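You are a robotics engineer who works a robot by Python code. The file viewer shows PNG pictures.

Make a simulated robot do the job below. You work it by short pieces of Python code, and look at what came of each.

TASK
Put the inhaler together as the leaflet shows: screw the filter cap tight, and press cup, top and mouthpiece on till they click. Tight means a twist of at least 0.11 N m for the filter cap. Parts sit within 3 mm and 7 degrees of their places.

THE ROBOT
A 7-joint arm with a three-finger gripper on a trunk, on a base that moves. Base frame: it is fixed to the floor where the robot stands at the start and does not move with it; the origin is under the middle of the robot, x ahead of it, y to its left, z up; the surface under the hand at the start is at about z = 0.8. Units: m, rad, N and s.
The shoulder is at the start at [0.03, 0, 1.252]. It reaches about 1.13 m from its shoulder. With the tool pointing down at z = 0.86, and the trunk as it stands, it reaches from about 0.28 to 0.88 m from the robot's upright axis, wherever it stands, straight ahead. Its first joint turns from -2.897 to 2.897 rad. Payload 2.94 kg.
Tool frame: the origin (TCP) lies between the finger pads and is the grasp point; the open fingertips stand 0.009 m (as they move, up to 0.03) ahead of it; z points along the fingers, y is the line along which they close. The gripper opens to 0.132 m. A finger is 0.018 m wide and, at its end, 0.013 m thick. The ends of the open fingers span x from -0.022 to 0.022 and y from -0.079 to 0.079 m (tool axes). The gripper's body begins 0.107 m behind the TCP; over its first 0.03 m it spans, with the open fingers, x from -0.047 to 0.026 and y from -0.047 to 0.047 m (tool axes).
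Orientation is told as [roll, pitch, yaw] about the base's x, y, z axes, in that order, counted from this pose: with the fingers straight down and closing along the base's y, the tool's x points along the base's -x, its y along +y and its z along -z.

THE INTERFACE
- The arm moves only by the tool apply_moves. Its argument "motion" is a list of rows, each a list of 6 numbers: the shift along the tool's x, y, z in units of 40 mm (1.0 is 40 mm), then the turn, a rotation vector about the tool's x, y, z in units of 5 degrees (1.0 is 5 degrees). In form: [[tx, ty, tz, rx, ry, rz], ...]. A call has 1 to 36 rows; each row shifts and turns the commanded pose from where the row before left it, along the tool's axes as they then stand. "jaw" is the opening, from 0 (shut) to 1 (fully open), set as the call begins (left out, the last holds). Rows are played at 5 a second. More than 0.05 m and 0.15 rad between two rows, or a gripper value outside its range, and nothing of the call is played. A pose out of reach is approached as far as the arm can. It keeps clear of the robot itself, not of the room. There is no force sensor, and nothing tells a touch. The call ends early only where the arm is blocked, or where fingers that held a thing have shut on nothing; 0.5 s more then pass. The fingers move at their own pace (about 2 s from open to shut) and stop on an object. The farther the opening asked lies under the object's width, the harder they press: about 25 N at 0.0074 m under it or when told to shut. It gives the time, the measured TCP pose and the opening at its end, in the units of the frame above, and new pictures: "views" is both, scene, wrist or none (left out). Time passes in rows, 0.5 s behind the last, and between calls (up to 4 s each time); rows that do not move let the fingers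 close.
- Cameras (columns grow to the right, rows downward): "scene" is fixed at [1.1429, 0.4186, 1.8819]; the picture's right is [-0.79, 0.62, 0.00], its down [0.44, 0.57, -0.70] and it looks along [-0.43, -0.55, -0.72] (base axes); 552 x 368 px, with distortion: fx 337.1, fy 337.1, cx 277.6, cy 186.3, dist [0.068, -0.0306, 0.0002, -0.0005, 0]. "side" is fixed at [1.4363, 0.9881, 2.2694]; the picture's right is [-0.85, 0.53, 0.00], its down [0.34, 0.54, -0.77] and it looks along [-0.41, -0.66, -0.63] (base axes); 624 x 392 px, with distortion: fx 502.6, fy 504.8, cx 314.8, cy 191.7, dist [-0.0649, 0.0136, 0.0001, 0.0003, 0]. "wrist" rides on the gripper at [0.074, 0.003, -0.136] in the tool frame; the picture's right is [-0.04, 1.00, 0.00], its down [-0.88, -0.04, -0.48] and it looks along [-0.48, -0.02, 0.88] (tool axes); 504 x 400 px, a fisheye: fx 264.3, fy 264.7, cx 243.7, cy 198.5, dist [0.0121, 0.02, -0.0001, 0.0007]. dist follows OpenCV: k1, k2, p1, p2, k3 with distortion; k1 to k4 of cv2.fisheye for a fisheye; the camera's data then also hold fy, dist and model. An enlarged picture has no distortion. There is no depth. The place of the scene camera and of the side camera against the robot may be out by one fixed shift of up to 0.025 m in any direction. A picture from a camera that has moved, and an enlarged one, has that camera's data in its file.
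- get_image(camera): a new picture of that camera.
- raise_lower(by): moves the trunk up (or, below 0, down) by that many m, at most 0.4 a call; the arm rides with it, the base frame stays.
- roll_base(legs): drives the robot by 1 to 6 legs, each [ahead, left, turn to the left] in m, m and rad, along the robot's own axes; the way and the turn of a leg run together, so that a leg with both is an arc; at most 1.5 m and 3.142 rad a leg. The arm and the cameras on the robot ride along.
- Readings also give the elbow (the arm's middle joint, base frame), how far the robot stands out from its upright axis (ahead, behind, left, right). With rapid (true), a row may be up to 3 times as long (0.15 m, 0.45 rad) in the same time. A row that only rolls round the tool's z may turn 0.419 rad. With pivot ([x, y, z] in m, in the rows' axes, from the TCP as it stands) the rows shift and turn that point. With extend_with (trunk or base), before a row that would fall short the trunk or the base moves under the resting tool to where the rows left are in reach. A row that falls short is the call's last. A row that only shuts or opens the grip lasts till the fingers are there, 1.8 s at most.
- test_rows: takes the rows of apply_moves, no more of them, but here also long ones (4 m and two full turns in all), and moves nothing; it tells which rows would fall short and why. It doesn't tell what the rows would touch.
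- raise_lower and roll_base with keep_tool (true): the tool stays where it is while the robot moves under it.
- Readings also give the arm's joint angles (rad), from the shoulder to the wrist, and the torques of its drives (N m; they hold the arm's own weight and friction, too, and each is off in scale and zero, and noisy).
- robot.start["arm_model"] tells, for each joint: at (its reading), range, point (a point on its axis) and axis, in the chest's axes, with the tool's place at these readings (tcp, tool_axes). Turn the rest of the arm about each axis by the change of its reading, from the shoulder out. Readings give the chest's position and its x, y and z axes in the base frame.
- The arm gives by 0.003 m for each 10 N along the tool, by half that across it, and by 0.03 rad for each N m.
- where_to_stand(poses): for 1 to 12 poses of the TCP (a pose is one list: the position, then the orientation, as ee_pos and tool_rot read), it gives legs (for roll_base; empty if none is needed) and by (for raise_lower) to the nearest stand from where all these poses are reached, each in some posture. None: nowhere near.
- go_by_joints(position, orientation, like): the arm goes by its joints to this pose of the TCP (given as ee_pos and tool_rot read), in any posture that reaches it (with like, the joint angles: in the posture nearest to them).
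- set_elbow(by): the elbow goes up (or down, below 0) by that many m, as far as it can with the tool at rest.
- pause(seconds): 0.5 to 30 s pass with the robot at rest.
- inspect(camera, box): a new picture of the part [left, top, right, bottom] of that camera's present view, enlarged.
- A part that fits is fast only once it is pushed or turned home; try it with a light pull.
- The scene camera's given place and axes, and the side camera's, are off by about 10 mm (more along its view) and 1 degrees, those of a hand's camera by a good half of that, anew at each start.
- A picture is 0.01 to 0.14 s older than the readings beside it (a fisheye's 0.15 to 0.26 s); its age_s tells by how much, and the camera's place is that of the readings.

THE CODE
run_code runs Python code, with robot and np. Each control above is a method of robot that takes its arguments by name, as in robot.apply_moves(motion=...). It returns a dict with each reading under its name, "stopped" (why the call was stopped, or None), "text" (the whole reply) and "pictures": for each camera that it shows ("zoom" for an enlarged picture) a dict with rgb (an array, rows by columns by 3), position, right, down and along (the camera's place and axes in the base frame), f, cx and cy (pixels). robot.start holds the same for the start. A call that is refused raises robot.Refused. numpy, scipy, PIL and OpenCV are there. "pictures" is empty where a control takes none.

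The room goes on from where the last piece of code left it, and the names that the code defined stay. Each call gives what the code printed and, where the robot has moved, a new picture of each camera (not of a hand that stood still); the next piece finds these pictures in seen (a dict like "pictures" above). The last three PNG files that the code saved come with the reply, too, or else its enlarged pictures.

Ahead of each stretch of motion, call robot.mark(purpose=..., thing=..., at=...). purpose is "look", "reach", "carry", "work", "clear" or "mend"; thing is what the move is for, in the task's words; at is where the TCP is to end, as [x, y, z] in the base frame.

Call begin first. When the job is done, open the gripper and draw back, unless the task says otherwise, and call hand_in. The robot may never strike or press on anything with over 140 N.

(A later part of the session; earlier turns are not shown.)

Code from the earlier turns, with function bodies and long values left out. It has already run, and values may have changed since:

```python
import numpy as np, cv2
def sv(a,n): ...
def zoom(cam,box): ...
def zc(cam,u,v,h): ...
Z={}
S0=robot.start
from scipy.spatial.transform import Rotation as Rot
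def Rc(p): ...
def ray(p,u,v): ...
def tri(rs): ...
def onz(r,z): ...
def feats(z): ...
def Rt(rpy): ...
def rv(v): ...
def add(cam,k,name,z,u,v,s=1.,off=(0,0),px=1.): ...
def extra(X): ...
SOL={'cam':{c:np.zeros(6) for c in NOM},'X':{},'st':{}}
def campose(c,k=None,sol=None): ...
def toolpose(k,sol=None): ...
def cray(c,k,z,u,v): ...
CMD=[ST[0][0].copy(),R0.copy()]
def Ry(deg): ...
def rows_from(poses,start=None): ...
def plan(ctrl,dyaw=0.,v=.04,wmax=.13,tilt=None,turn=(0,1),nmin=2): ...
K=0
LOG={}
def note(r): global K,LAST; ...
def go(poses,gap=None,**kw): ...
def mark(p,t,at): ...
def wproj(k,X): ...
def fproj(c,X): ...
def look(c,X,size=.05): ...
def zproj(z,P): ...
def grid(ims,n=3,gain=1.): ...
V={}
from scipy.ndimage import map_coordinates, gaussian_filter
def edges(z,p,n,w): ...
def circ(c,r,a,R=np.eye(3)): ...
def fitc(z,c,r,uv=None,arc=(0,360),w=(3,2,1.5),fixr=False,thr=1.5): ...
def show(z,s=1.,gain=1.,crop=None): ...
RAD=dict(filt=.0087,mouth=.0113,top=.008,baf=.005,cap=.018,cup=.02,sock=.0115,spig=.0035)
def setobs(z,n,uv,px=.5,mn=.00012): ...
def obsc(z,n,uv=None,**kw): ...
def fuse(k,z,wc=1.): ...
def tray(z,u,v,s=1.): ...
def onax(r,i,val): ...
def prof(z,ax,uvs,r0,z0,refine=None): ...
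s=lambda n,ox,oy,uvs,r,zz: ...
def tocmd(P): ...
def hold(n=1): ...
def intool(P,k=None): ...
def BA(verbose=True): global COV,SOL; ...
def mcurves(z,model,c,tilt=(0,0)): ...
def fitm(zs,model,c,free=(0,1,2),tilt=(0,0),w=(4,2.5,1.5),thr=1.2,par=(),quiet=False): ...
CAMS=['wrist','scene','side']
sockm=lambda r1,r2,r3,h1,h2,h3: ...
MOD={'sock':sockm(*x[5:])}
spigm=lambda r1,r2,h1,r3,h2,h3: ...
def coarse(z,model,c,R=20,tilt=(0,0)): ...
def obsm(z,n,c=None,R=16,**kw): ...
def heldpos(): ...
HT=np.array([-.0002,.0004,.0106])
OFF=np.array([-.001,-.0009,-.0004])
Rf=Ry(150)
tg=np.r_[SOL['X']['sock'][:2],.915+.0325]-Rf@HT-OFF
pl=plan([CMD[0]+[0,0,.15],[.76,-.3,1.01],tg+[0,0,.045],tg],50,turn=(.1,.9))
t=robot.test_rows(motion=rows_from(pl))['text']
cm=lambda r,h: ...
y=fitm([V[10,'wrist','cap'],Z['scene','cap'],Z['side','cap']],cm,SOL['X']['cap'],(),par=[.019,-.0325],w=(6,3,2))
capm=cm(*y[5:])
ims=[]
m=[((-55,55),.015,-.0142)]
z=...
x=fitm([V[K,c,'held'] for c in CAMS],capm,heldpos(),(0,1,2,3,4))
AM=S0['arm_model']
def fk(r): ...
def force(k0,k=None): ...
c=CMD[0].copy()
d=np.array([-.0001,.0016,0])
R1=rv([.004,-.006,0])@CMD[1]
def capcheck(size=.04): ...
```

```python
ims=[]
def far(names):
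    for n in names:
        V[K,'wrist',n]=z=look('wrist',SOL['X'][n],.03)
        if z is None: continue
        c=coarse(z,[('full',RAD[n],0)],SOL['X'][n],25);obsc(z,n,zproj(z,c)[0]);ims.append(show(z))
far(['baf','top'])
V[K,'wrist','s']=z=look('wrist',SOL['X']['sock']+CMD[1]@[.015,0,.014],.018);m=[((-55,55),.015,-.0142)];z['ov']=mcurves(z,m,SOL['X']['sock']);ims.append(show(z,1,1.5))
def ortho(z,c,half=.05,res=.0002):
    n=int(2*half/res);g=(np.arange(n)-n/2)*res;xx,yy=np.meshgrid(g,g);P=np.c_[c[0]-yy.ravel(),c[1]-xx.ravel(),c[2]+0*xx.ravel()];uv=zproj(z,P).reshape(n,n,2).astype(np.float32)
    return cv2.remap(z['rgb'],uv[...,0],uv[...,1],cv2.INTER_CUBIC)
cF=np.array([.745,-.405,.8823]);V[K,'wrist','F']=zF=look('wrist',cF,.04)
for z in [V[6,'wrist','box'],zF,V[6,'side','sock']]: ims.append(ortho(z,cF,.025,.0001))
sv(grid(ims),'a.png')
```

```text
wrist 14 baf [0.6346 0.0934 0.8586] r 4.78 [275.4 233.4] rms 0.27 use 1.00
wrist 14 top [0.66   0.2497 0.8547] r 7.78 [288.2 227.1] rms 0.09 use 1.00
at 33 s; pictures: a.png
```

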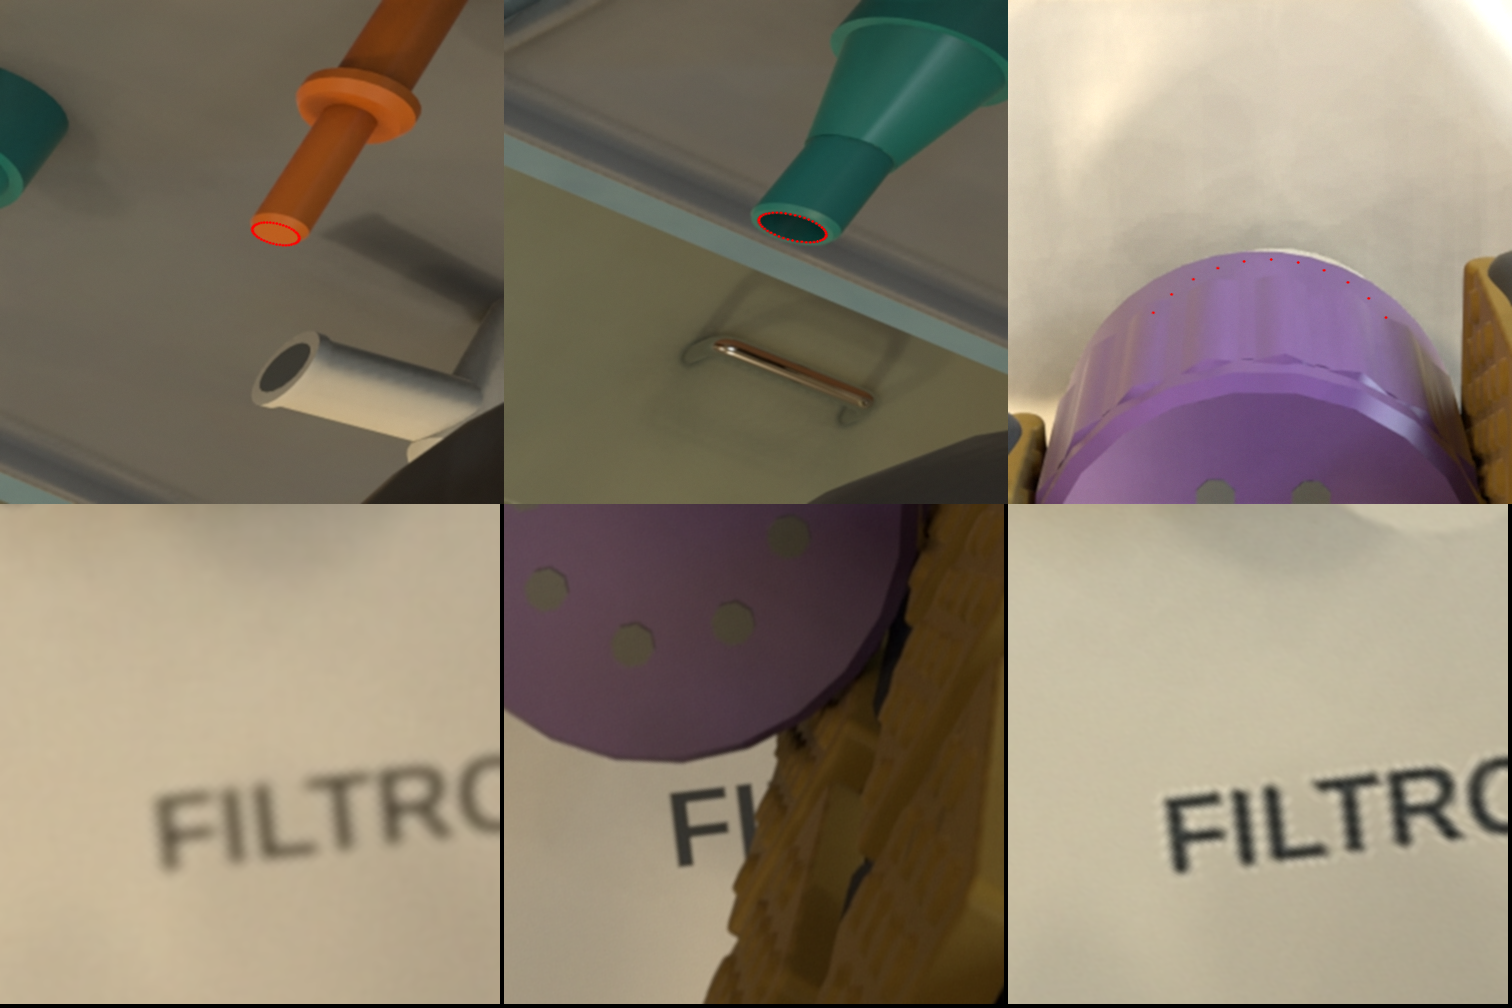

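```python
def oP(u,v): return cF+[-(v-250)*1e-4,-(u-250)*1e-4,0]
for z,uv in [(V[6,'wrist','box'],(164,329)),(zF,(178-1.5,325)),(V[6,'side','sock'],(168,331))]: setobs(z,'F',zproj(z,oP(*uv))[0],.7)
SOL['X']['F']=oP(166,330)
BA(['sock','F']);print(heldpos(),toolpose(K)[0]-CMD[0],Rot.from_matrix(toolpose(K)[1]@Ry(150).T).as_rotvec())
for c in CAMS: z=V[K,c,'held'];fitm([z],capm,coarse(z,capm,heldpos(),6),(0,1,3,4))
x=fitm([V[K,c,'held'] for c in CAMS],capm,heldpos(),(0,1,2,3,4));print(intool(x[:3]))
z=V[K,'wrist','s'];z['ov']=mcurves(z,m,SOL['X']['sock'])
sv(grid([show(z,1,1.5)]+[show(V[K,c,'held'],1 if c=='wrist' else 1.5,1.4,252) for c in CAMS],4),'a.png')
```

```text
rms 0.32 bad [] base [-0.0002  0.0007  0.0006]
wrist [-0.0025 -0.0012  0.0087  0.0013 -0.0038 -0.0065] [0.0003 0.0002 0.0007 0.0011 0.0009 0.001 ]
sock [ 0.7891 -0.4085  0.8965] [0.0004 0.0004 0.0008]
F [ 0.7371 -0.3969  0.8824] [0.0005 0.0004 0.0008]
[ 0.7898 -0.4072  0.929 ] [-0.0003 -0.0011  0.0026] [ 0.0032 -0.0016  0.0005]
[('wrist', 14)] pos [ 789.79 -407.25  929.04] tilt deg [0.35 0.21] par [] med 0.24 use 0.76
[('scene', 14)] pos [ 789.42 -407.04  929.04] tilt deg [-0.34  0.2 ] par [] med 0.20 use 0.64
[('side', 14)] pos [ 789.55 -406.71  929.04] tilt deg [-0.37  0.42] par [] med 0.19 use 0.74
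[('wrist', 14), ('scene', 14), ('side', 14)] pos [ 789.62 -407.26  928.85] tilt deg [0.41 0.06] par [] med 0.45 use 0.61
[-0.0003  0.0005  0.0108]
at 33 s; pictures: none, as the robot has not moved
```

```python
c=CMD[0].copy();d=np.array([-.0005,-.0013,0])
go([(c+d*f+[0,0,h],CMD[1]) for f,h in((.8,.002),(1,.002),(1,0),(1,-.002))]);force(13)
def capcheck(size=.04,ba=True):
    global ims
    for c in CAMS: V[K,c,'held']=look(c,heldpos()-[0,0,.02],size)
    fuse(K,V[K,'wrist','held'],0);ims=[]
    for c in CAMS:
        z=V[K,c,'held']
        if c=='wrist': x=fitm([z],capm,coarse(z,capm,heldpos(),8),(0,1,3,4));print('in tool',intool(x[:3]))
        else: fitm([z],capm,np.r_[SOL['X']['sock'][:2],heldpos()[2]],(0,2))
        ims.append(show(z,1.2 if c=='wrist' else 1.7,1.4,300))
    sv(grid(ims),f'k{K}.png')
capcheck()
```

```text
15 t 35.2 stopped None pos [0.7892, -0.4072, 0.9342] rot [-0.005, 0.001, 2.618] gap 0.0382 | meas-cmd mm [-0.7 -0.  -0.8] mrad [-0.  3.  0.]
   q [0.269, 0.963, 0.326, 0.864, 0.005, 0.981, -2.889] tau [0.01, -41.83, -25.1, -13.31, -0.13, 0.56, -0.12] chest [0.0091, -0.2036, 1.2514]
   force on tool [ 1.6 -1.1  0. ] twist -0.01
fuse 15 cam-cmd [-0.8 -1.9 -1.4] ee-cmd [-0.7 -0.  -0.8] rot [-1.6  3.6 -0.3] [-0.2  2.6  0. ]
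[('wrist', 15)] pos [ 788.8  -408.38  923.32] tilt deg [0.29 0.12] par [] med 0.25 use 0.77
in tool [-0.0002  0.0004  0.0106]
[('scene', 15)] pos [ 788.33 -408.45  923.55] tilt deg [0. 0.] par [] med 0.24 use 0.62
[('side', 15)] pos [ 788.23 -408.45  923.55] tilt deg [0. 0.] par [] med 0.24 use 0.72
at 35 s; pictures: scene, wrist, side, k15.png
```

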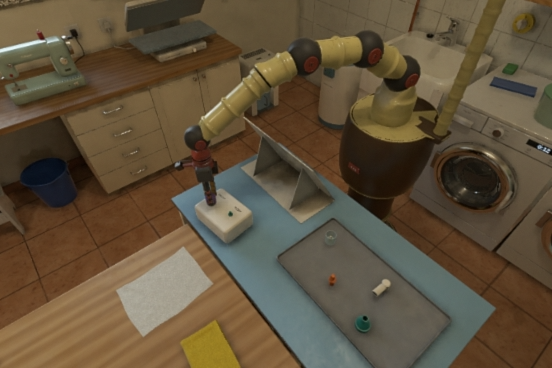

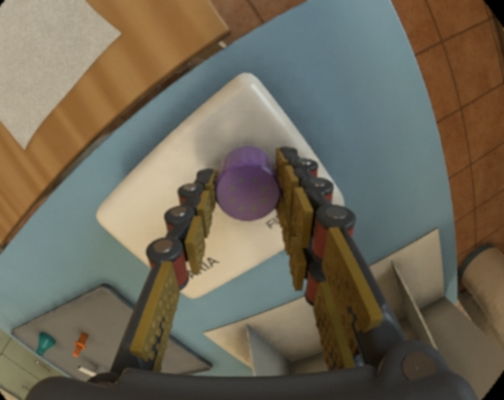

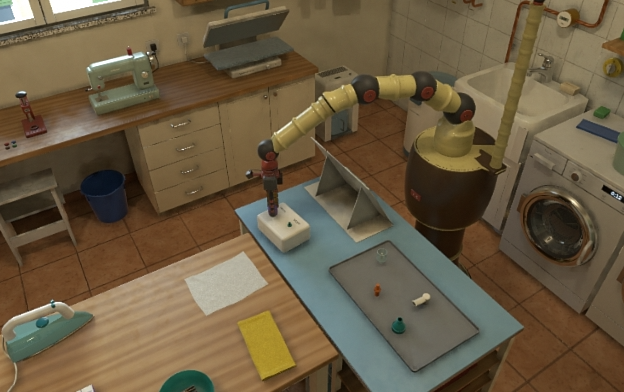

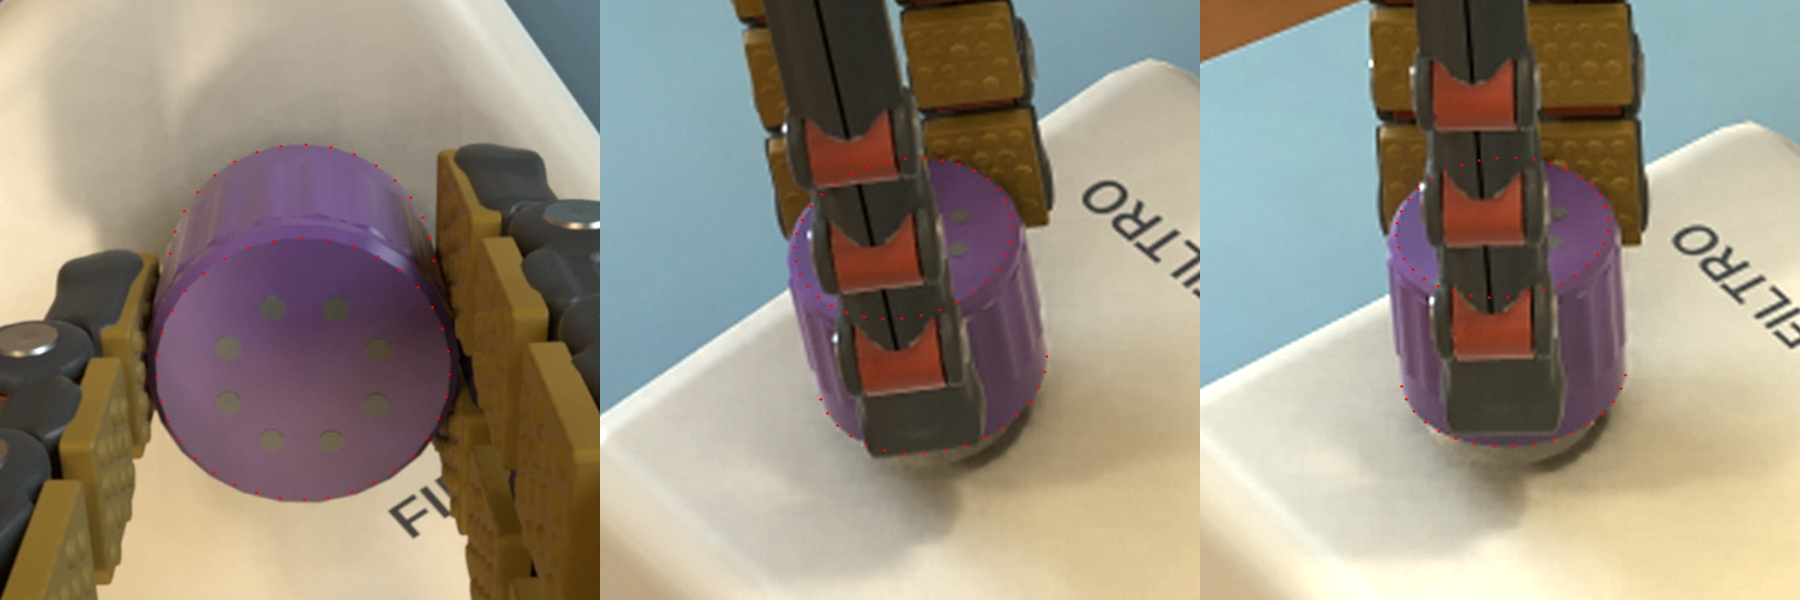

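```python
c=CMD[0].copy();d=np.array([.0005,-.0002,0])
go([(c+d+[0,0,-h],CMD[1]) for h in(.0015,.0035,.005)]);force([13,15]);capcheck()
```

```text
16 t 36.0 stopped None pos [0.7897, -0.4078, 0.9326] rot [-0.005, 0.001, 2.618] gap 0.0382 | meas-cmd mm [-0.7 -0.4  2.6] mrad [-0.  3.  0.]
   q [0.269, 0.976, 0.323, 0.853, 0.005, 0.984, -2.889] tau [-0.19, -38.37, -22.6, -11.82, 0.08, -0.12, -0.11] chest [0.008, -0.2026, 1.2509]
   force on tool [-1.7 -0.6  5.9] twist 0.03
fuse 16 cam-cmd [-1.2 -2.3  0.9] ee-cmd [-0.7 -0.4  2.6] rot [-1.1  4.9  0.5] [-0.2  2.6  0. ]
[('wrist', 16)] pos [ 789.15 -408.97  921.15] tilt deg [0.03 0.02] par [] med 0.24 use 0.79
in tool [-0.0001  0.0004  0.0106]
[('scene', 16)] pos [ 788.94 -408.45  921.78] tilt deg [0. 0.] par [] med 0.23 use 0.61
[('side', 16)] pos [ 788.87 -408.45  921.71] tilt deg [0. 0.] par [] med 0.25 use 0.71
at 36 s; pictures: scene, wrist, side, k16.png
```

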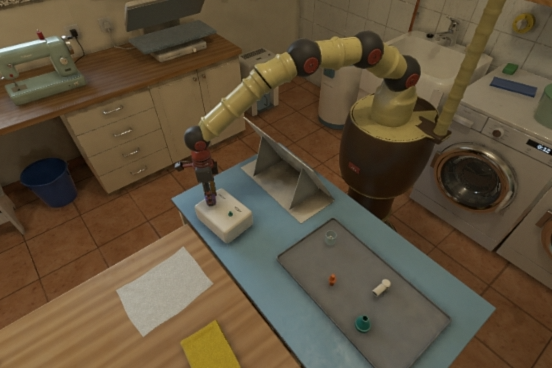

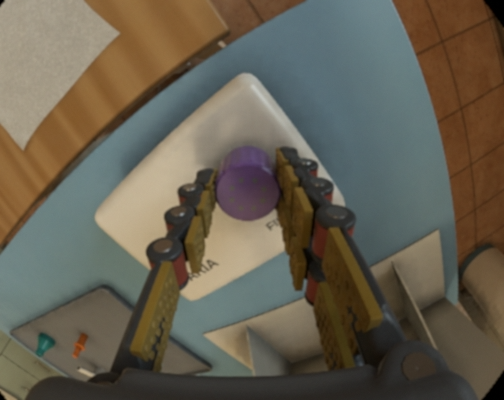

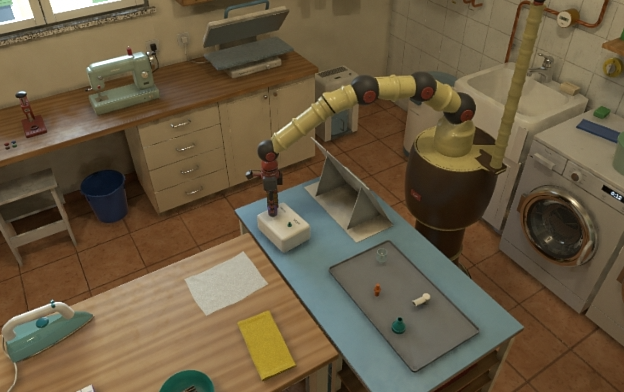

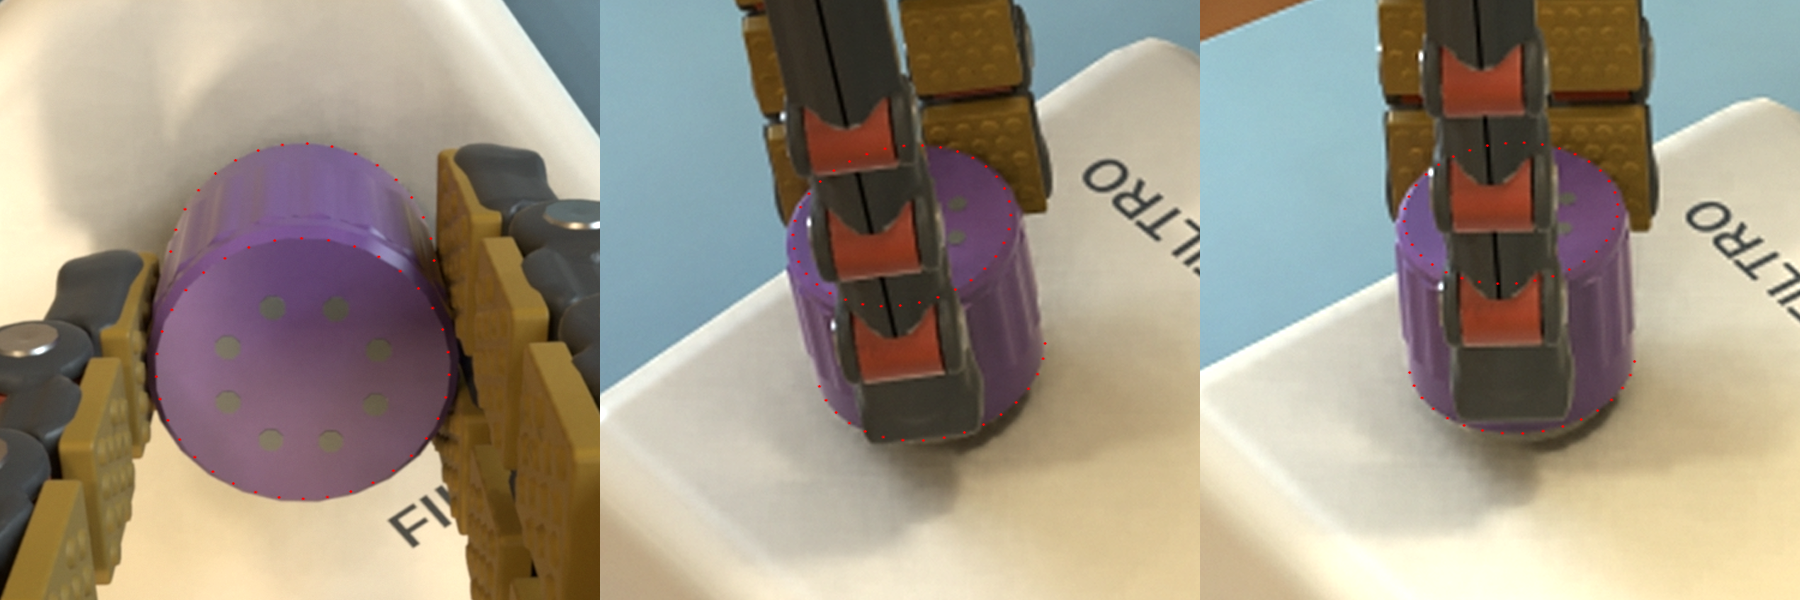

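```python
def screw(deg,dz,step=8.3,dxy=(0,0)):
    n=int(np.ceil(abs(deg)/step));c,R=CMD[0].copy(),CMD[1].copy();pv=c+R@HT;out=[]
    for i in range(1,n+1):
        Q=R@rv([0,0,np.radians(deg)*i/n]);out.append((pv-Q@HT+np.r_[dxy,-dz]*i/n,Q))
    return out
def boxcheck():
    for c in CAMS[1:]:
        z=look(c,SOL['X']['spig'],.025);x=fitm([z],MOD['spig'],coarse(z,MOD['spig'],SOL['X']['spig'],20),(0,1),quiet=True);print('   spigot shift mm',c,((x[:3]-SOL['X']['spig'])*1e3).round(2))
mark('work','filter cap',CMD[0]-[0,0,.003])
go(screw(180,.0012));force([13,15]);capcheck();boxcheck()
```

```text
17 t 40.8 stopped None pos [0.7892, -0.4079, 0.9316] rot [0.002, -0.004, -0.517] gap 0.0382 | meas-cmd mm [-0.5 -0.   2.8] mrad [-4.  2.  7.]
   q [0.269, 0.976, 0.321, 0.859, 0.002, 0.974, 0.248] tau [1.65, -38.9, -22.11, -11.46, -0.39, -0.24, -0.23] chest [0.0077, -0.2022, 1.2509]
   force on tool [-1.5  1.5  6.2] twist -0.08
fuse 17 cam-cmd [-0.5 -1.3  1.3] ee-cmd [-0.5 -0.   2.8] rot [-5.6  1.7  5.9] [-4.3  1.5  6.6]
[('wrist', 17)] pos [ 789.7  -408.26  920.26] tilt deg [-0.07  0.05] par [] med 0.28 use 0.72
in tool [-0.0002  0.0005  0.0106]
[('scene', 17)] pos [ 789.03 -408.45  920.37] tilt deg [0. 0.] par [] med 0.43 use 0.45
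[('side', 17)] pos [ 789.12 -408.45  920.37] tilt deg [0. 0.] par [] med 0.24 use 0.38
   spigot shift mm scene [0.   0.06 0.  ]
   spigot shift mm side [-0.01  0.24  0.  ]
at 41 s; pictures: scene, wrist, side, k17.png
```

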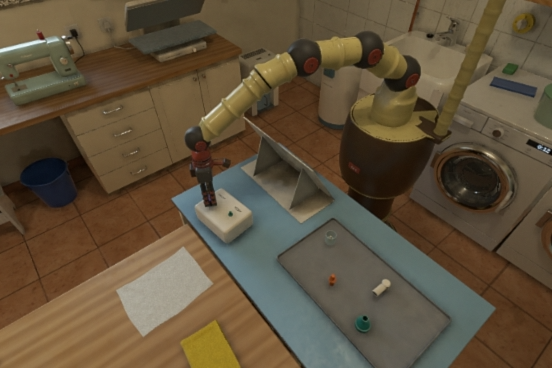

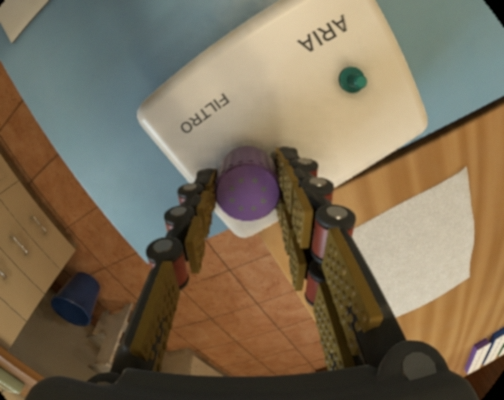

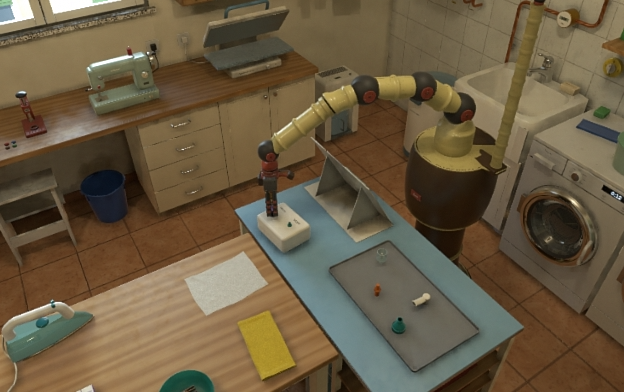

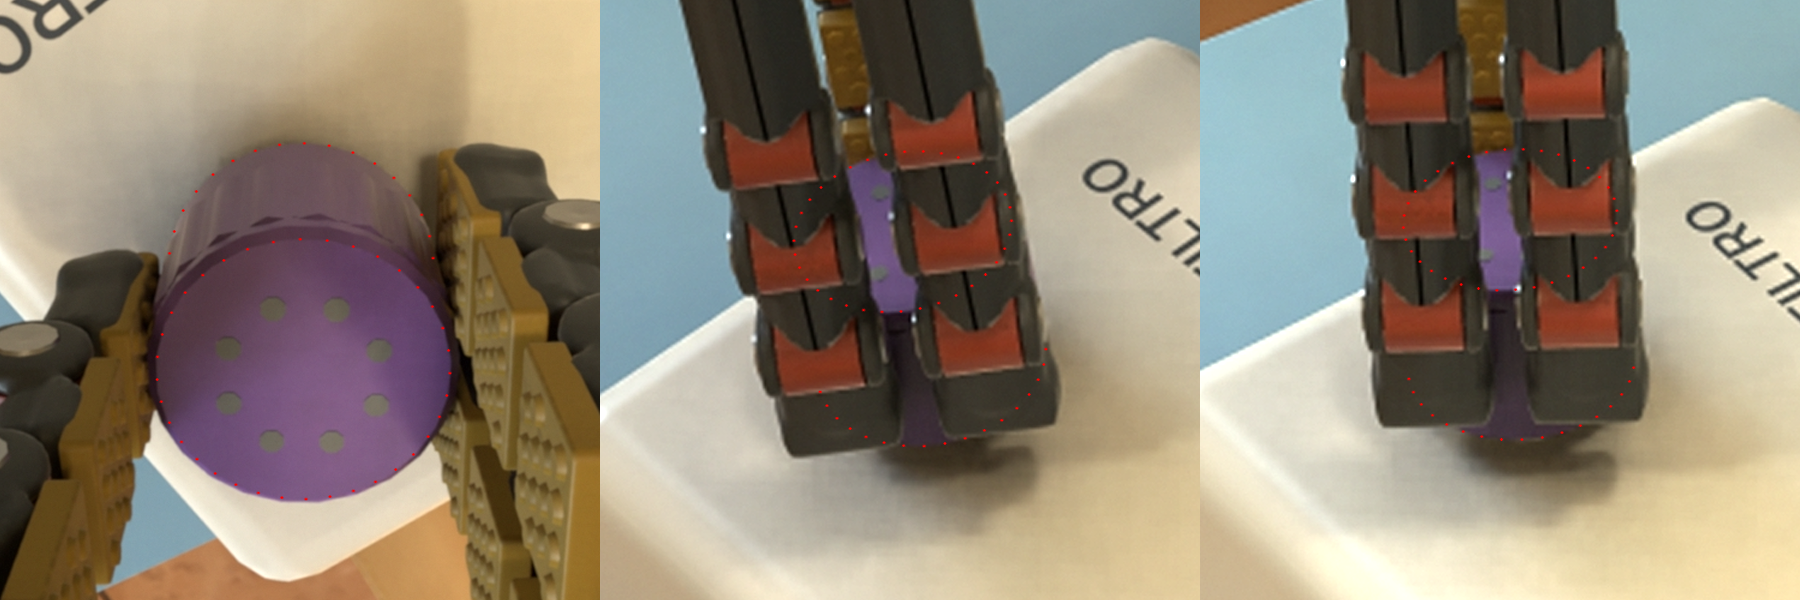

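```python
def dots(k=None):
    z=V[k or K,'wrist','held'];p,Q=toolpose(z['k']);a=np.radians(np.arange(0,360,1.));S=0
    for r in(.0095,.01,.0105):
        uv=zproj(z,circ(p+Q@HT,r,a,Q));im=z['rgb'].astype(float);g=im[...,1]/(im.sum(-1)+1);S=S+(map_coordinates(g,[uv[:,1],uv[:,0]],order=1)*np.exp(8j*a)).sum()
    return np.degrees(np.angle(-S))/8
print([round(dots(k),2) for k in(13,14,15,16,17)])
go(screw(90,.0005));force([13,15]);capcheck();boxcheck();print('dots',dots())
```

```text
[np.float64(2.91), np.float64(2.86), np.float64(2.88), np.float64(3.16), np.float64(2.95)]
18 t 43.3 stopped None pos [0.7888, -0.4092, 0.93] rot [0.003, 0.005, -2.088] gap 0.0382 | meas-cmd mm [-1.  -1.9  1.7] mrad [-1.  1.  6.]
   q [0.269, 0.974, 0.321, 0.866, 0.007, 0.97, 1.817] tau [-0.72, -39.1, -22.1, -11.15, 0.48, 0.12, -0.07] chest [0.0083, -0.2029, 1.2508]
   force on tool [-1.1 -2.1  5.4] twist 0.09
fuse 18 cam-cmd [-0.9 -3.9  0.2] ee-cmd [-1.  -1.9  1.7] rot [-0.1 -1.   6.6] [-1.2  0.9  6.4]
[('wrist', 18)] pos [ 789.33 -410.51  918.63] tilt deg [-0.2   0.21] par [] med 0.45 use 0.63
in tool [-0.0001  0.0005  0.0106]
[('scene', 18)] pos [ 789.02 -408.45  919.52] tilt deg [0. 0.] par [] med 0.24 use 0.94
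[('side', 18)] pos [ 788.93 -408.45  919.44] tilt deg [0. 0.] par [] med 0.26 use 0.93
   spigot shift mm scene [-0.    0.06  0.  ]
   spigot shift mm side [-0.01  0.24  0.  ]
dots 2.8583477974580016
at 43 s; pictures: scene, wrist, side, k18.png
```

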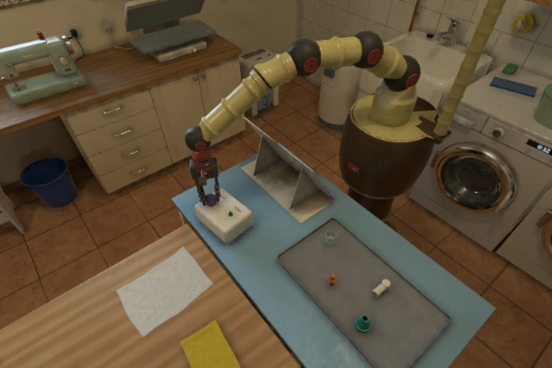

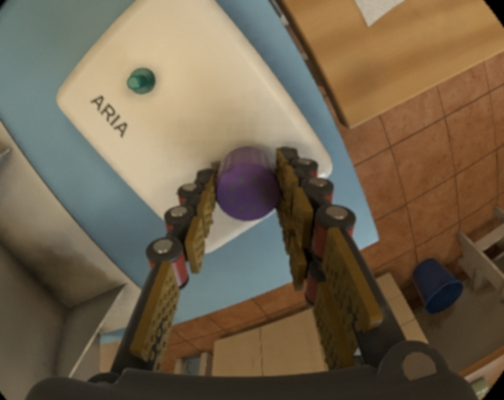

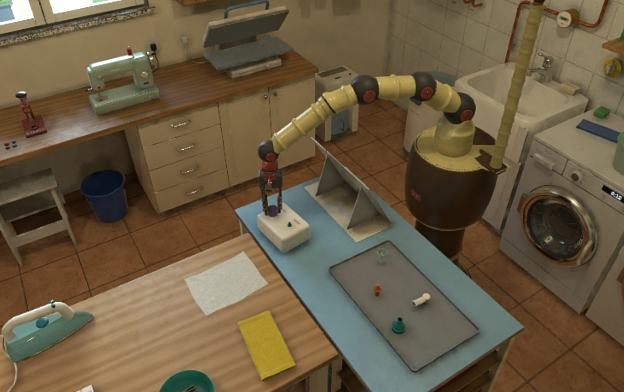

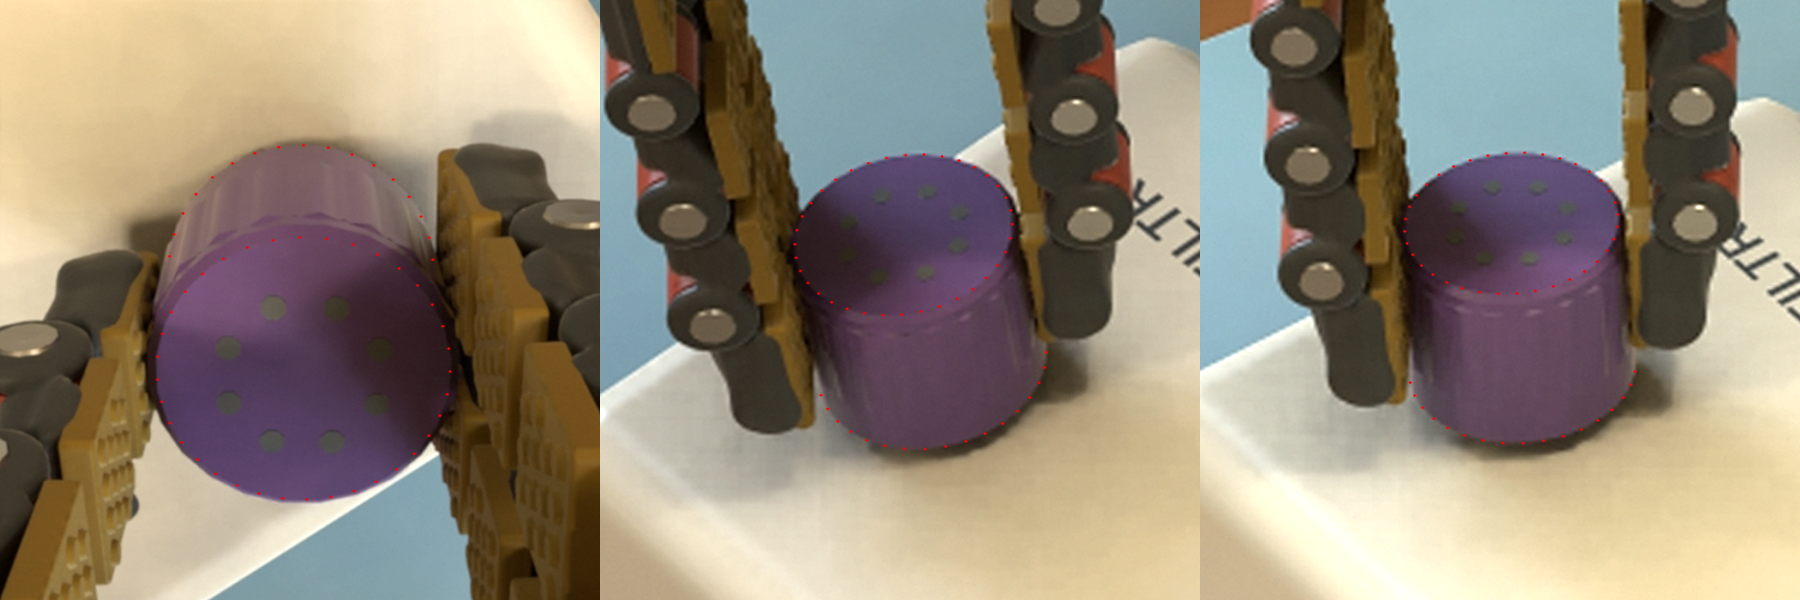

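```python
go(screw(32,.0));F=force([13,15]);capcheck();boxcheck();print('dots',dots())
if abs(dots()-2.9)<1 and F[3]<.18:
    go(screw(32,.0));F=force([13,15]);capcheck();boxcheck();print('dots',dots())
```

```text
19 t 44.5 stopped None pos [0.7889, -0.4088, 0.9297] rot [0.001, 0.003, -2.646] gap 0.0382 | meas-cmd mm [-1.1 -1.6  1.4] mrad [-3.  3.  7.]
   q [0.267, 0.977, 0.318, 0.862, 0.002, 0.974, 2.377] tau [-0.08, -39.14, -22.92, -12.18, 0.08, -0.09, -0.08] chest [0.0078, -0.2026, 1.2509]
   force on tool [-1.6 -0.5  5. ] twist 0.06
fuse 19 cam-cmd [-1.4 -1.3  0.6] ee-cmd [-1.1 -1.6  1.4] rot [-2.8  1.3  7.6] [-3.5  2.9  6.9]
[('wrist', 19)] pos [ 788.83 -409.15  918.71] tilt deg [-0.03  0.1 ] par [] med 0.28 use 0.75
in tool [-0.0002  0.0005  0.0106]
[('scene', 19)] pos [ 789.05 -408.45  919.28] tilt deg [0. 0.] par [] med 0.25 use 0.72
[('side', 19)] pos [ 788.94 -408.45  919.16] tilt deg [0. 0.] par [] med 0.25 use 0.79
   spigot shift mm scene [-0.    0.05  0.  ]
   spigot shift mm side [0.   0.27 0.  ]
dots 2.8738585683071953
20 t 45.7 stopped None pos [0.7905, -0.4084, 0.9294] rot [0.0, 0.004, 3.082] gap 0.0382 | meas-cmd mm [ 0.2 -1.1  1.1] mrad [-4.  2. 10.]
   q [0.267, 0.977, 0.319, 0.864, 0.003, 0.97, 2.934] tau [0.11, -39.6, -23.08, -11.96, 0.16, 0.1, -0.25] chest [0.008, -0.2026, 1.2509]
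   force on tool [-1.  -1.   4.2] twist -0.08
fuse 20 cam-cmd [-1.6 -2.2  0.5] ee-cmd [ 0.2 -1.1  1.1] rot [-2.7  1.8 10.3] [-4.3  2.  10.2]
[('wrist', 20)] pos [ 789.34 -409.36  918.5 ] tilt deg [0.1  0.05] par [] med 0.27 use 0.75
in tool [-0.0003  0.0005  0.0106]
[('scene', 20)] pos [ 789.05 -408.45  919.08] tilt deg [0. 0.] par [] med 0.14 use 0.52
[('side', 20)] pos [ 788.91 -408.45  918.93] tilt deg [0. 0.] par [] med 0.21 use 0.56
   spigot shift mm scene [0.   0.07 0.  ]
   spigot shift mm side [-0.01  0.26  0.  ]
dots 2.8671758997461625
at 46 s; pictures: scene, wrist, side, k19.png, k20.png
```

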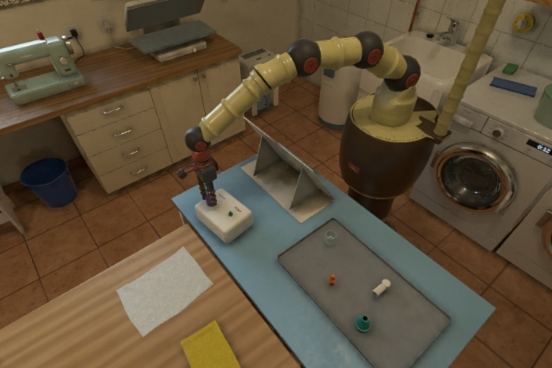

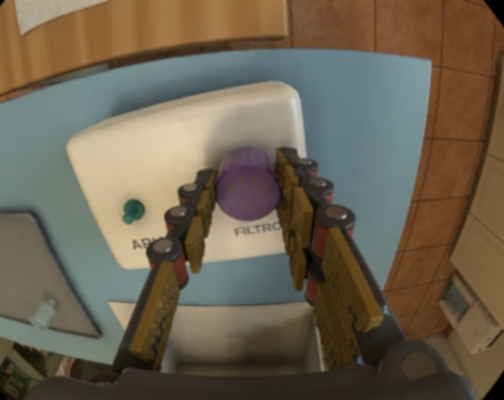

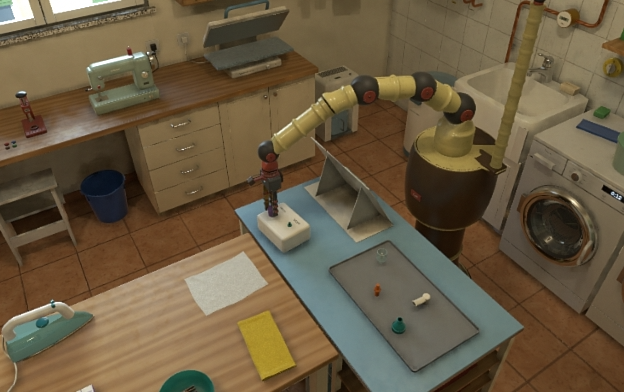

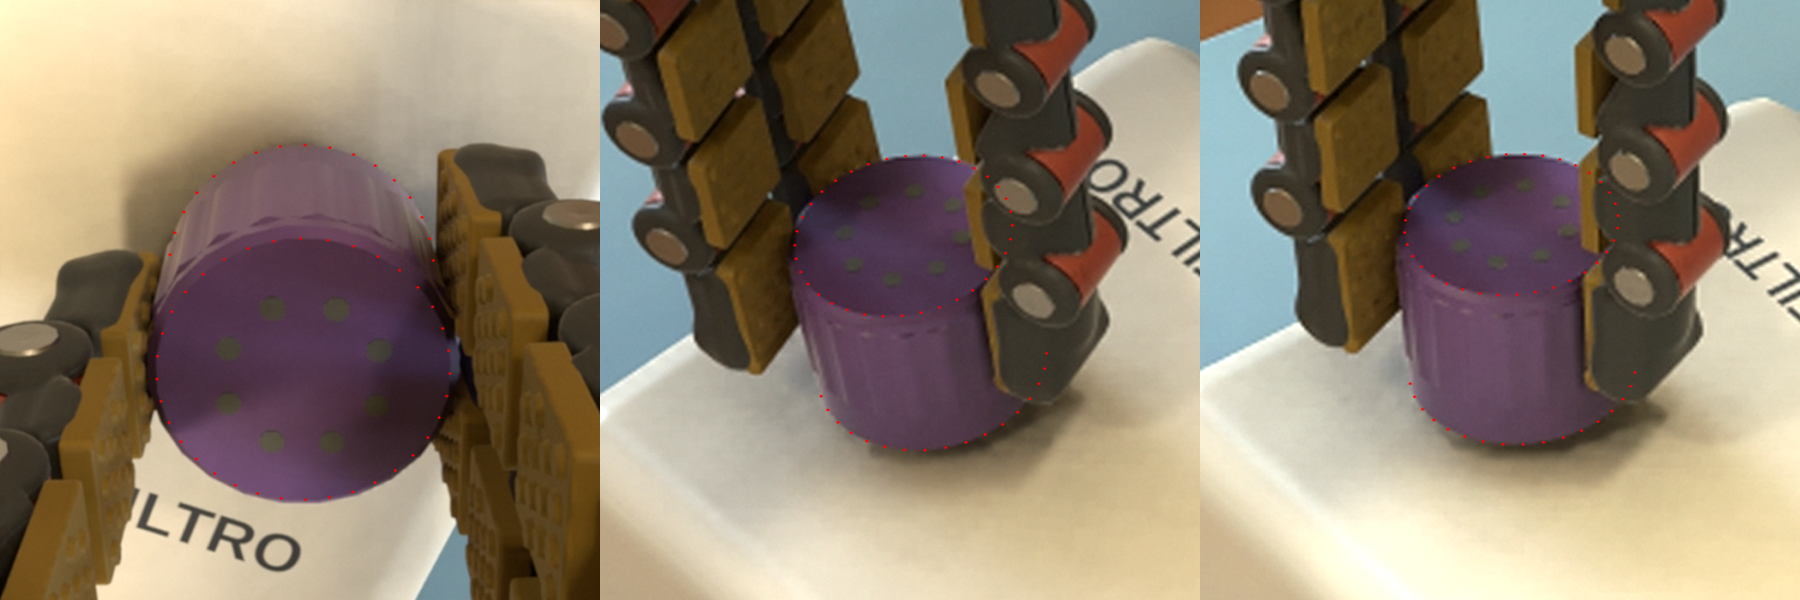

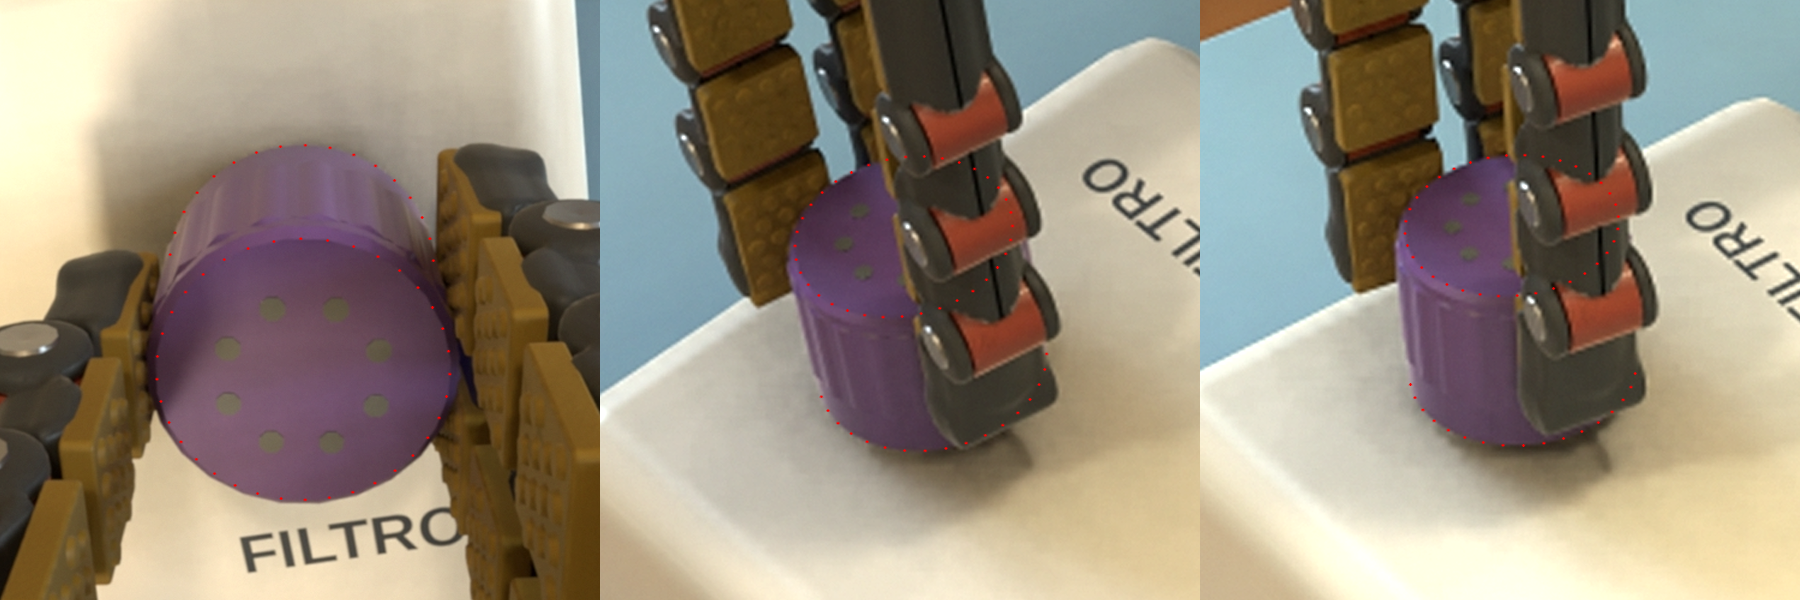

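```python
mark('work','filter cap',CMD[0])
go(hold(),gap=.052)
c=CMD[0]+[0,0,.0015];R=CMD[1].copy();a=np.cumsum([6,16]+[23]*13+[12]);print(a[-1])
go([(c,R@rv([0,0,-np.radians(x)])) for x in a]);kfree=K
capcheck()
z=V[K,'wrist','held'];x=fitm([z],capm[:1],coarse(z,capm,np.r_[SOL['X']['sock'][:2],.919],14),(0,1));print(intool(x[:3]))
```

```text
21 t 46.6 stopped None pos [0.7893, -0.4081, 0.9274] rot [-0.002, 0.004, 3.073] gap 0.052 | meas-cmd mm [-1.  -0.8 -0.9] mrad [-2.  2.  1.]
   q [0.267, 0.976, 0.321, 0.867, 0.003, 0.967, 2.941] tau [1.42, -43.23, -25.24, -13.79, -0.16, 0.06, -0.24] chest [0.0076, -0.2031, 1.2513]
333
22 t 50.3 stopped None pos [0.7897, -0.407, 0.9282] rot [-0.005, 0.002, 2.608] gap 0.052 | meas-cmd mm [-0.6  0.3 -1.6] mrad [-1.  2.  7.]
   q [0.269, 0.976, 0.319, 0.866, 0.007, 0.972, -2.878] tau [1.55, -42.78, -24.62, -13.1, -0.2, -0.14, -0.09] chest [0.0075, -0.2029, 1.2513]
fuse 22 cam-cmd [-1.2 -1.1 -0.9] ee-cmd [-0.6  0.3 -1.6] rot [-0.7  1.1  7.2] [-0.8  1.7  7.5]
[('wrist', 22)] pos [ 788.91 -408.09  917.92] tilt deg [-0.13 -0.08] par [] med 0.22 use 0.68
in tool [-0.0002  0.0007  0.0106]
[('scene', 22)] pos [ 788.78 -408.45  918.78] tilt deg [0. 0.] par [] med 0.27 use 0.57
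[('side', 22)] pos [ 788.93 -408.45  918.88] tilt deg [0. 0.] par [] med 0.25 use 0.64
[('wrist', 22)] pos [ 789.21 -408.33  919.  ] tilt deg [0. 0.] par [] med 0.16 use 0.75
[0.0002 0.0007 0.0095]
at 50 s; pictures: scene, wrist, side, k22.png
```

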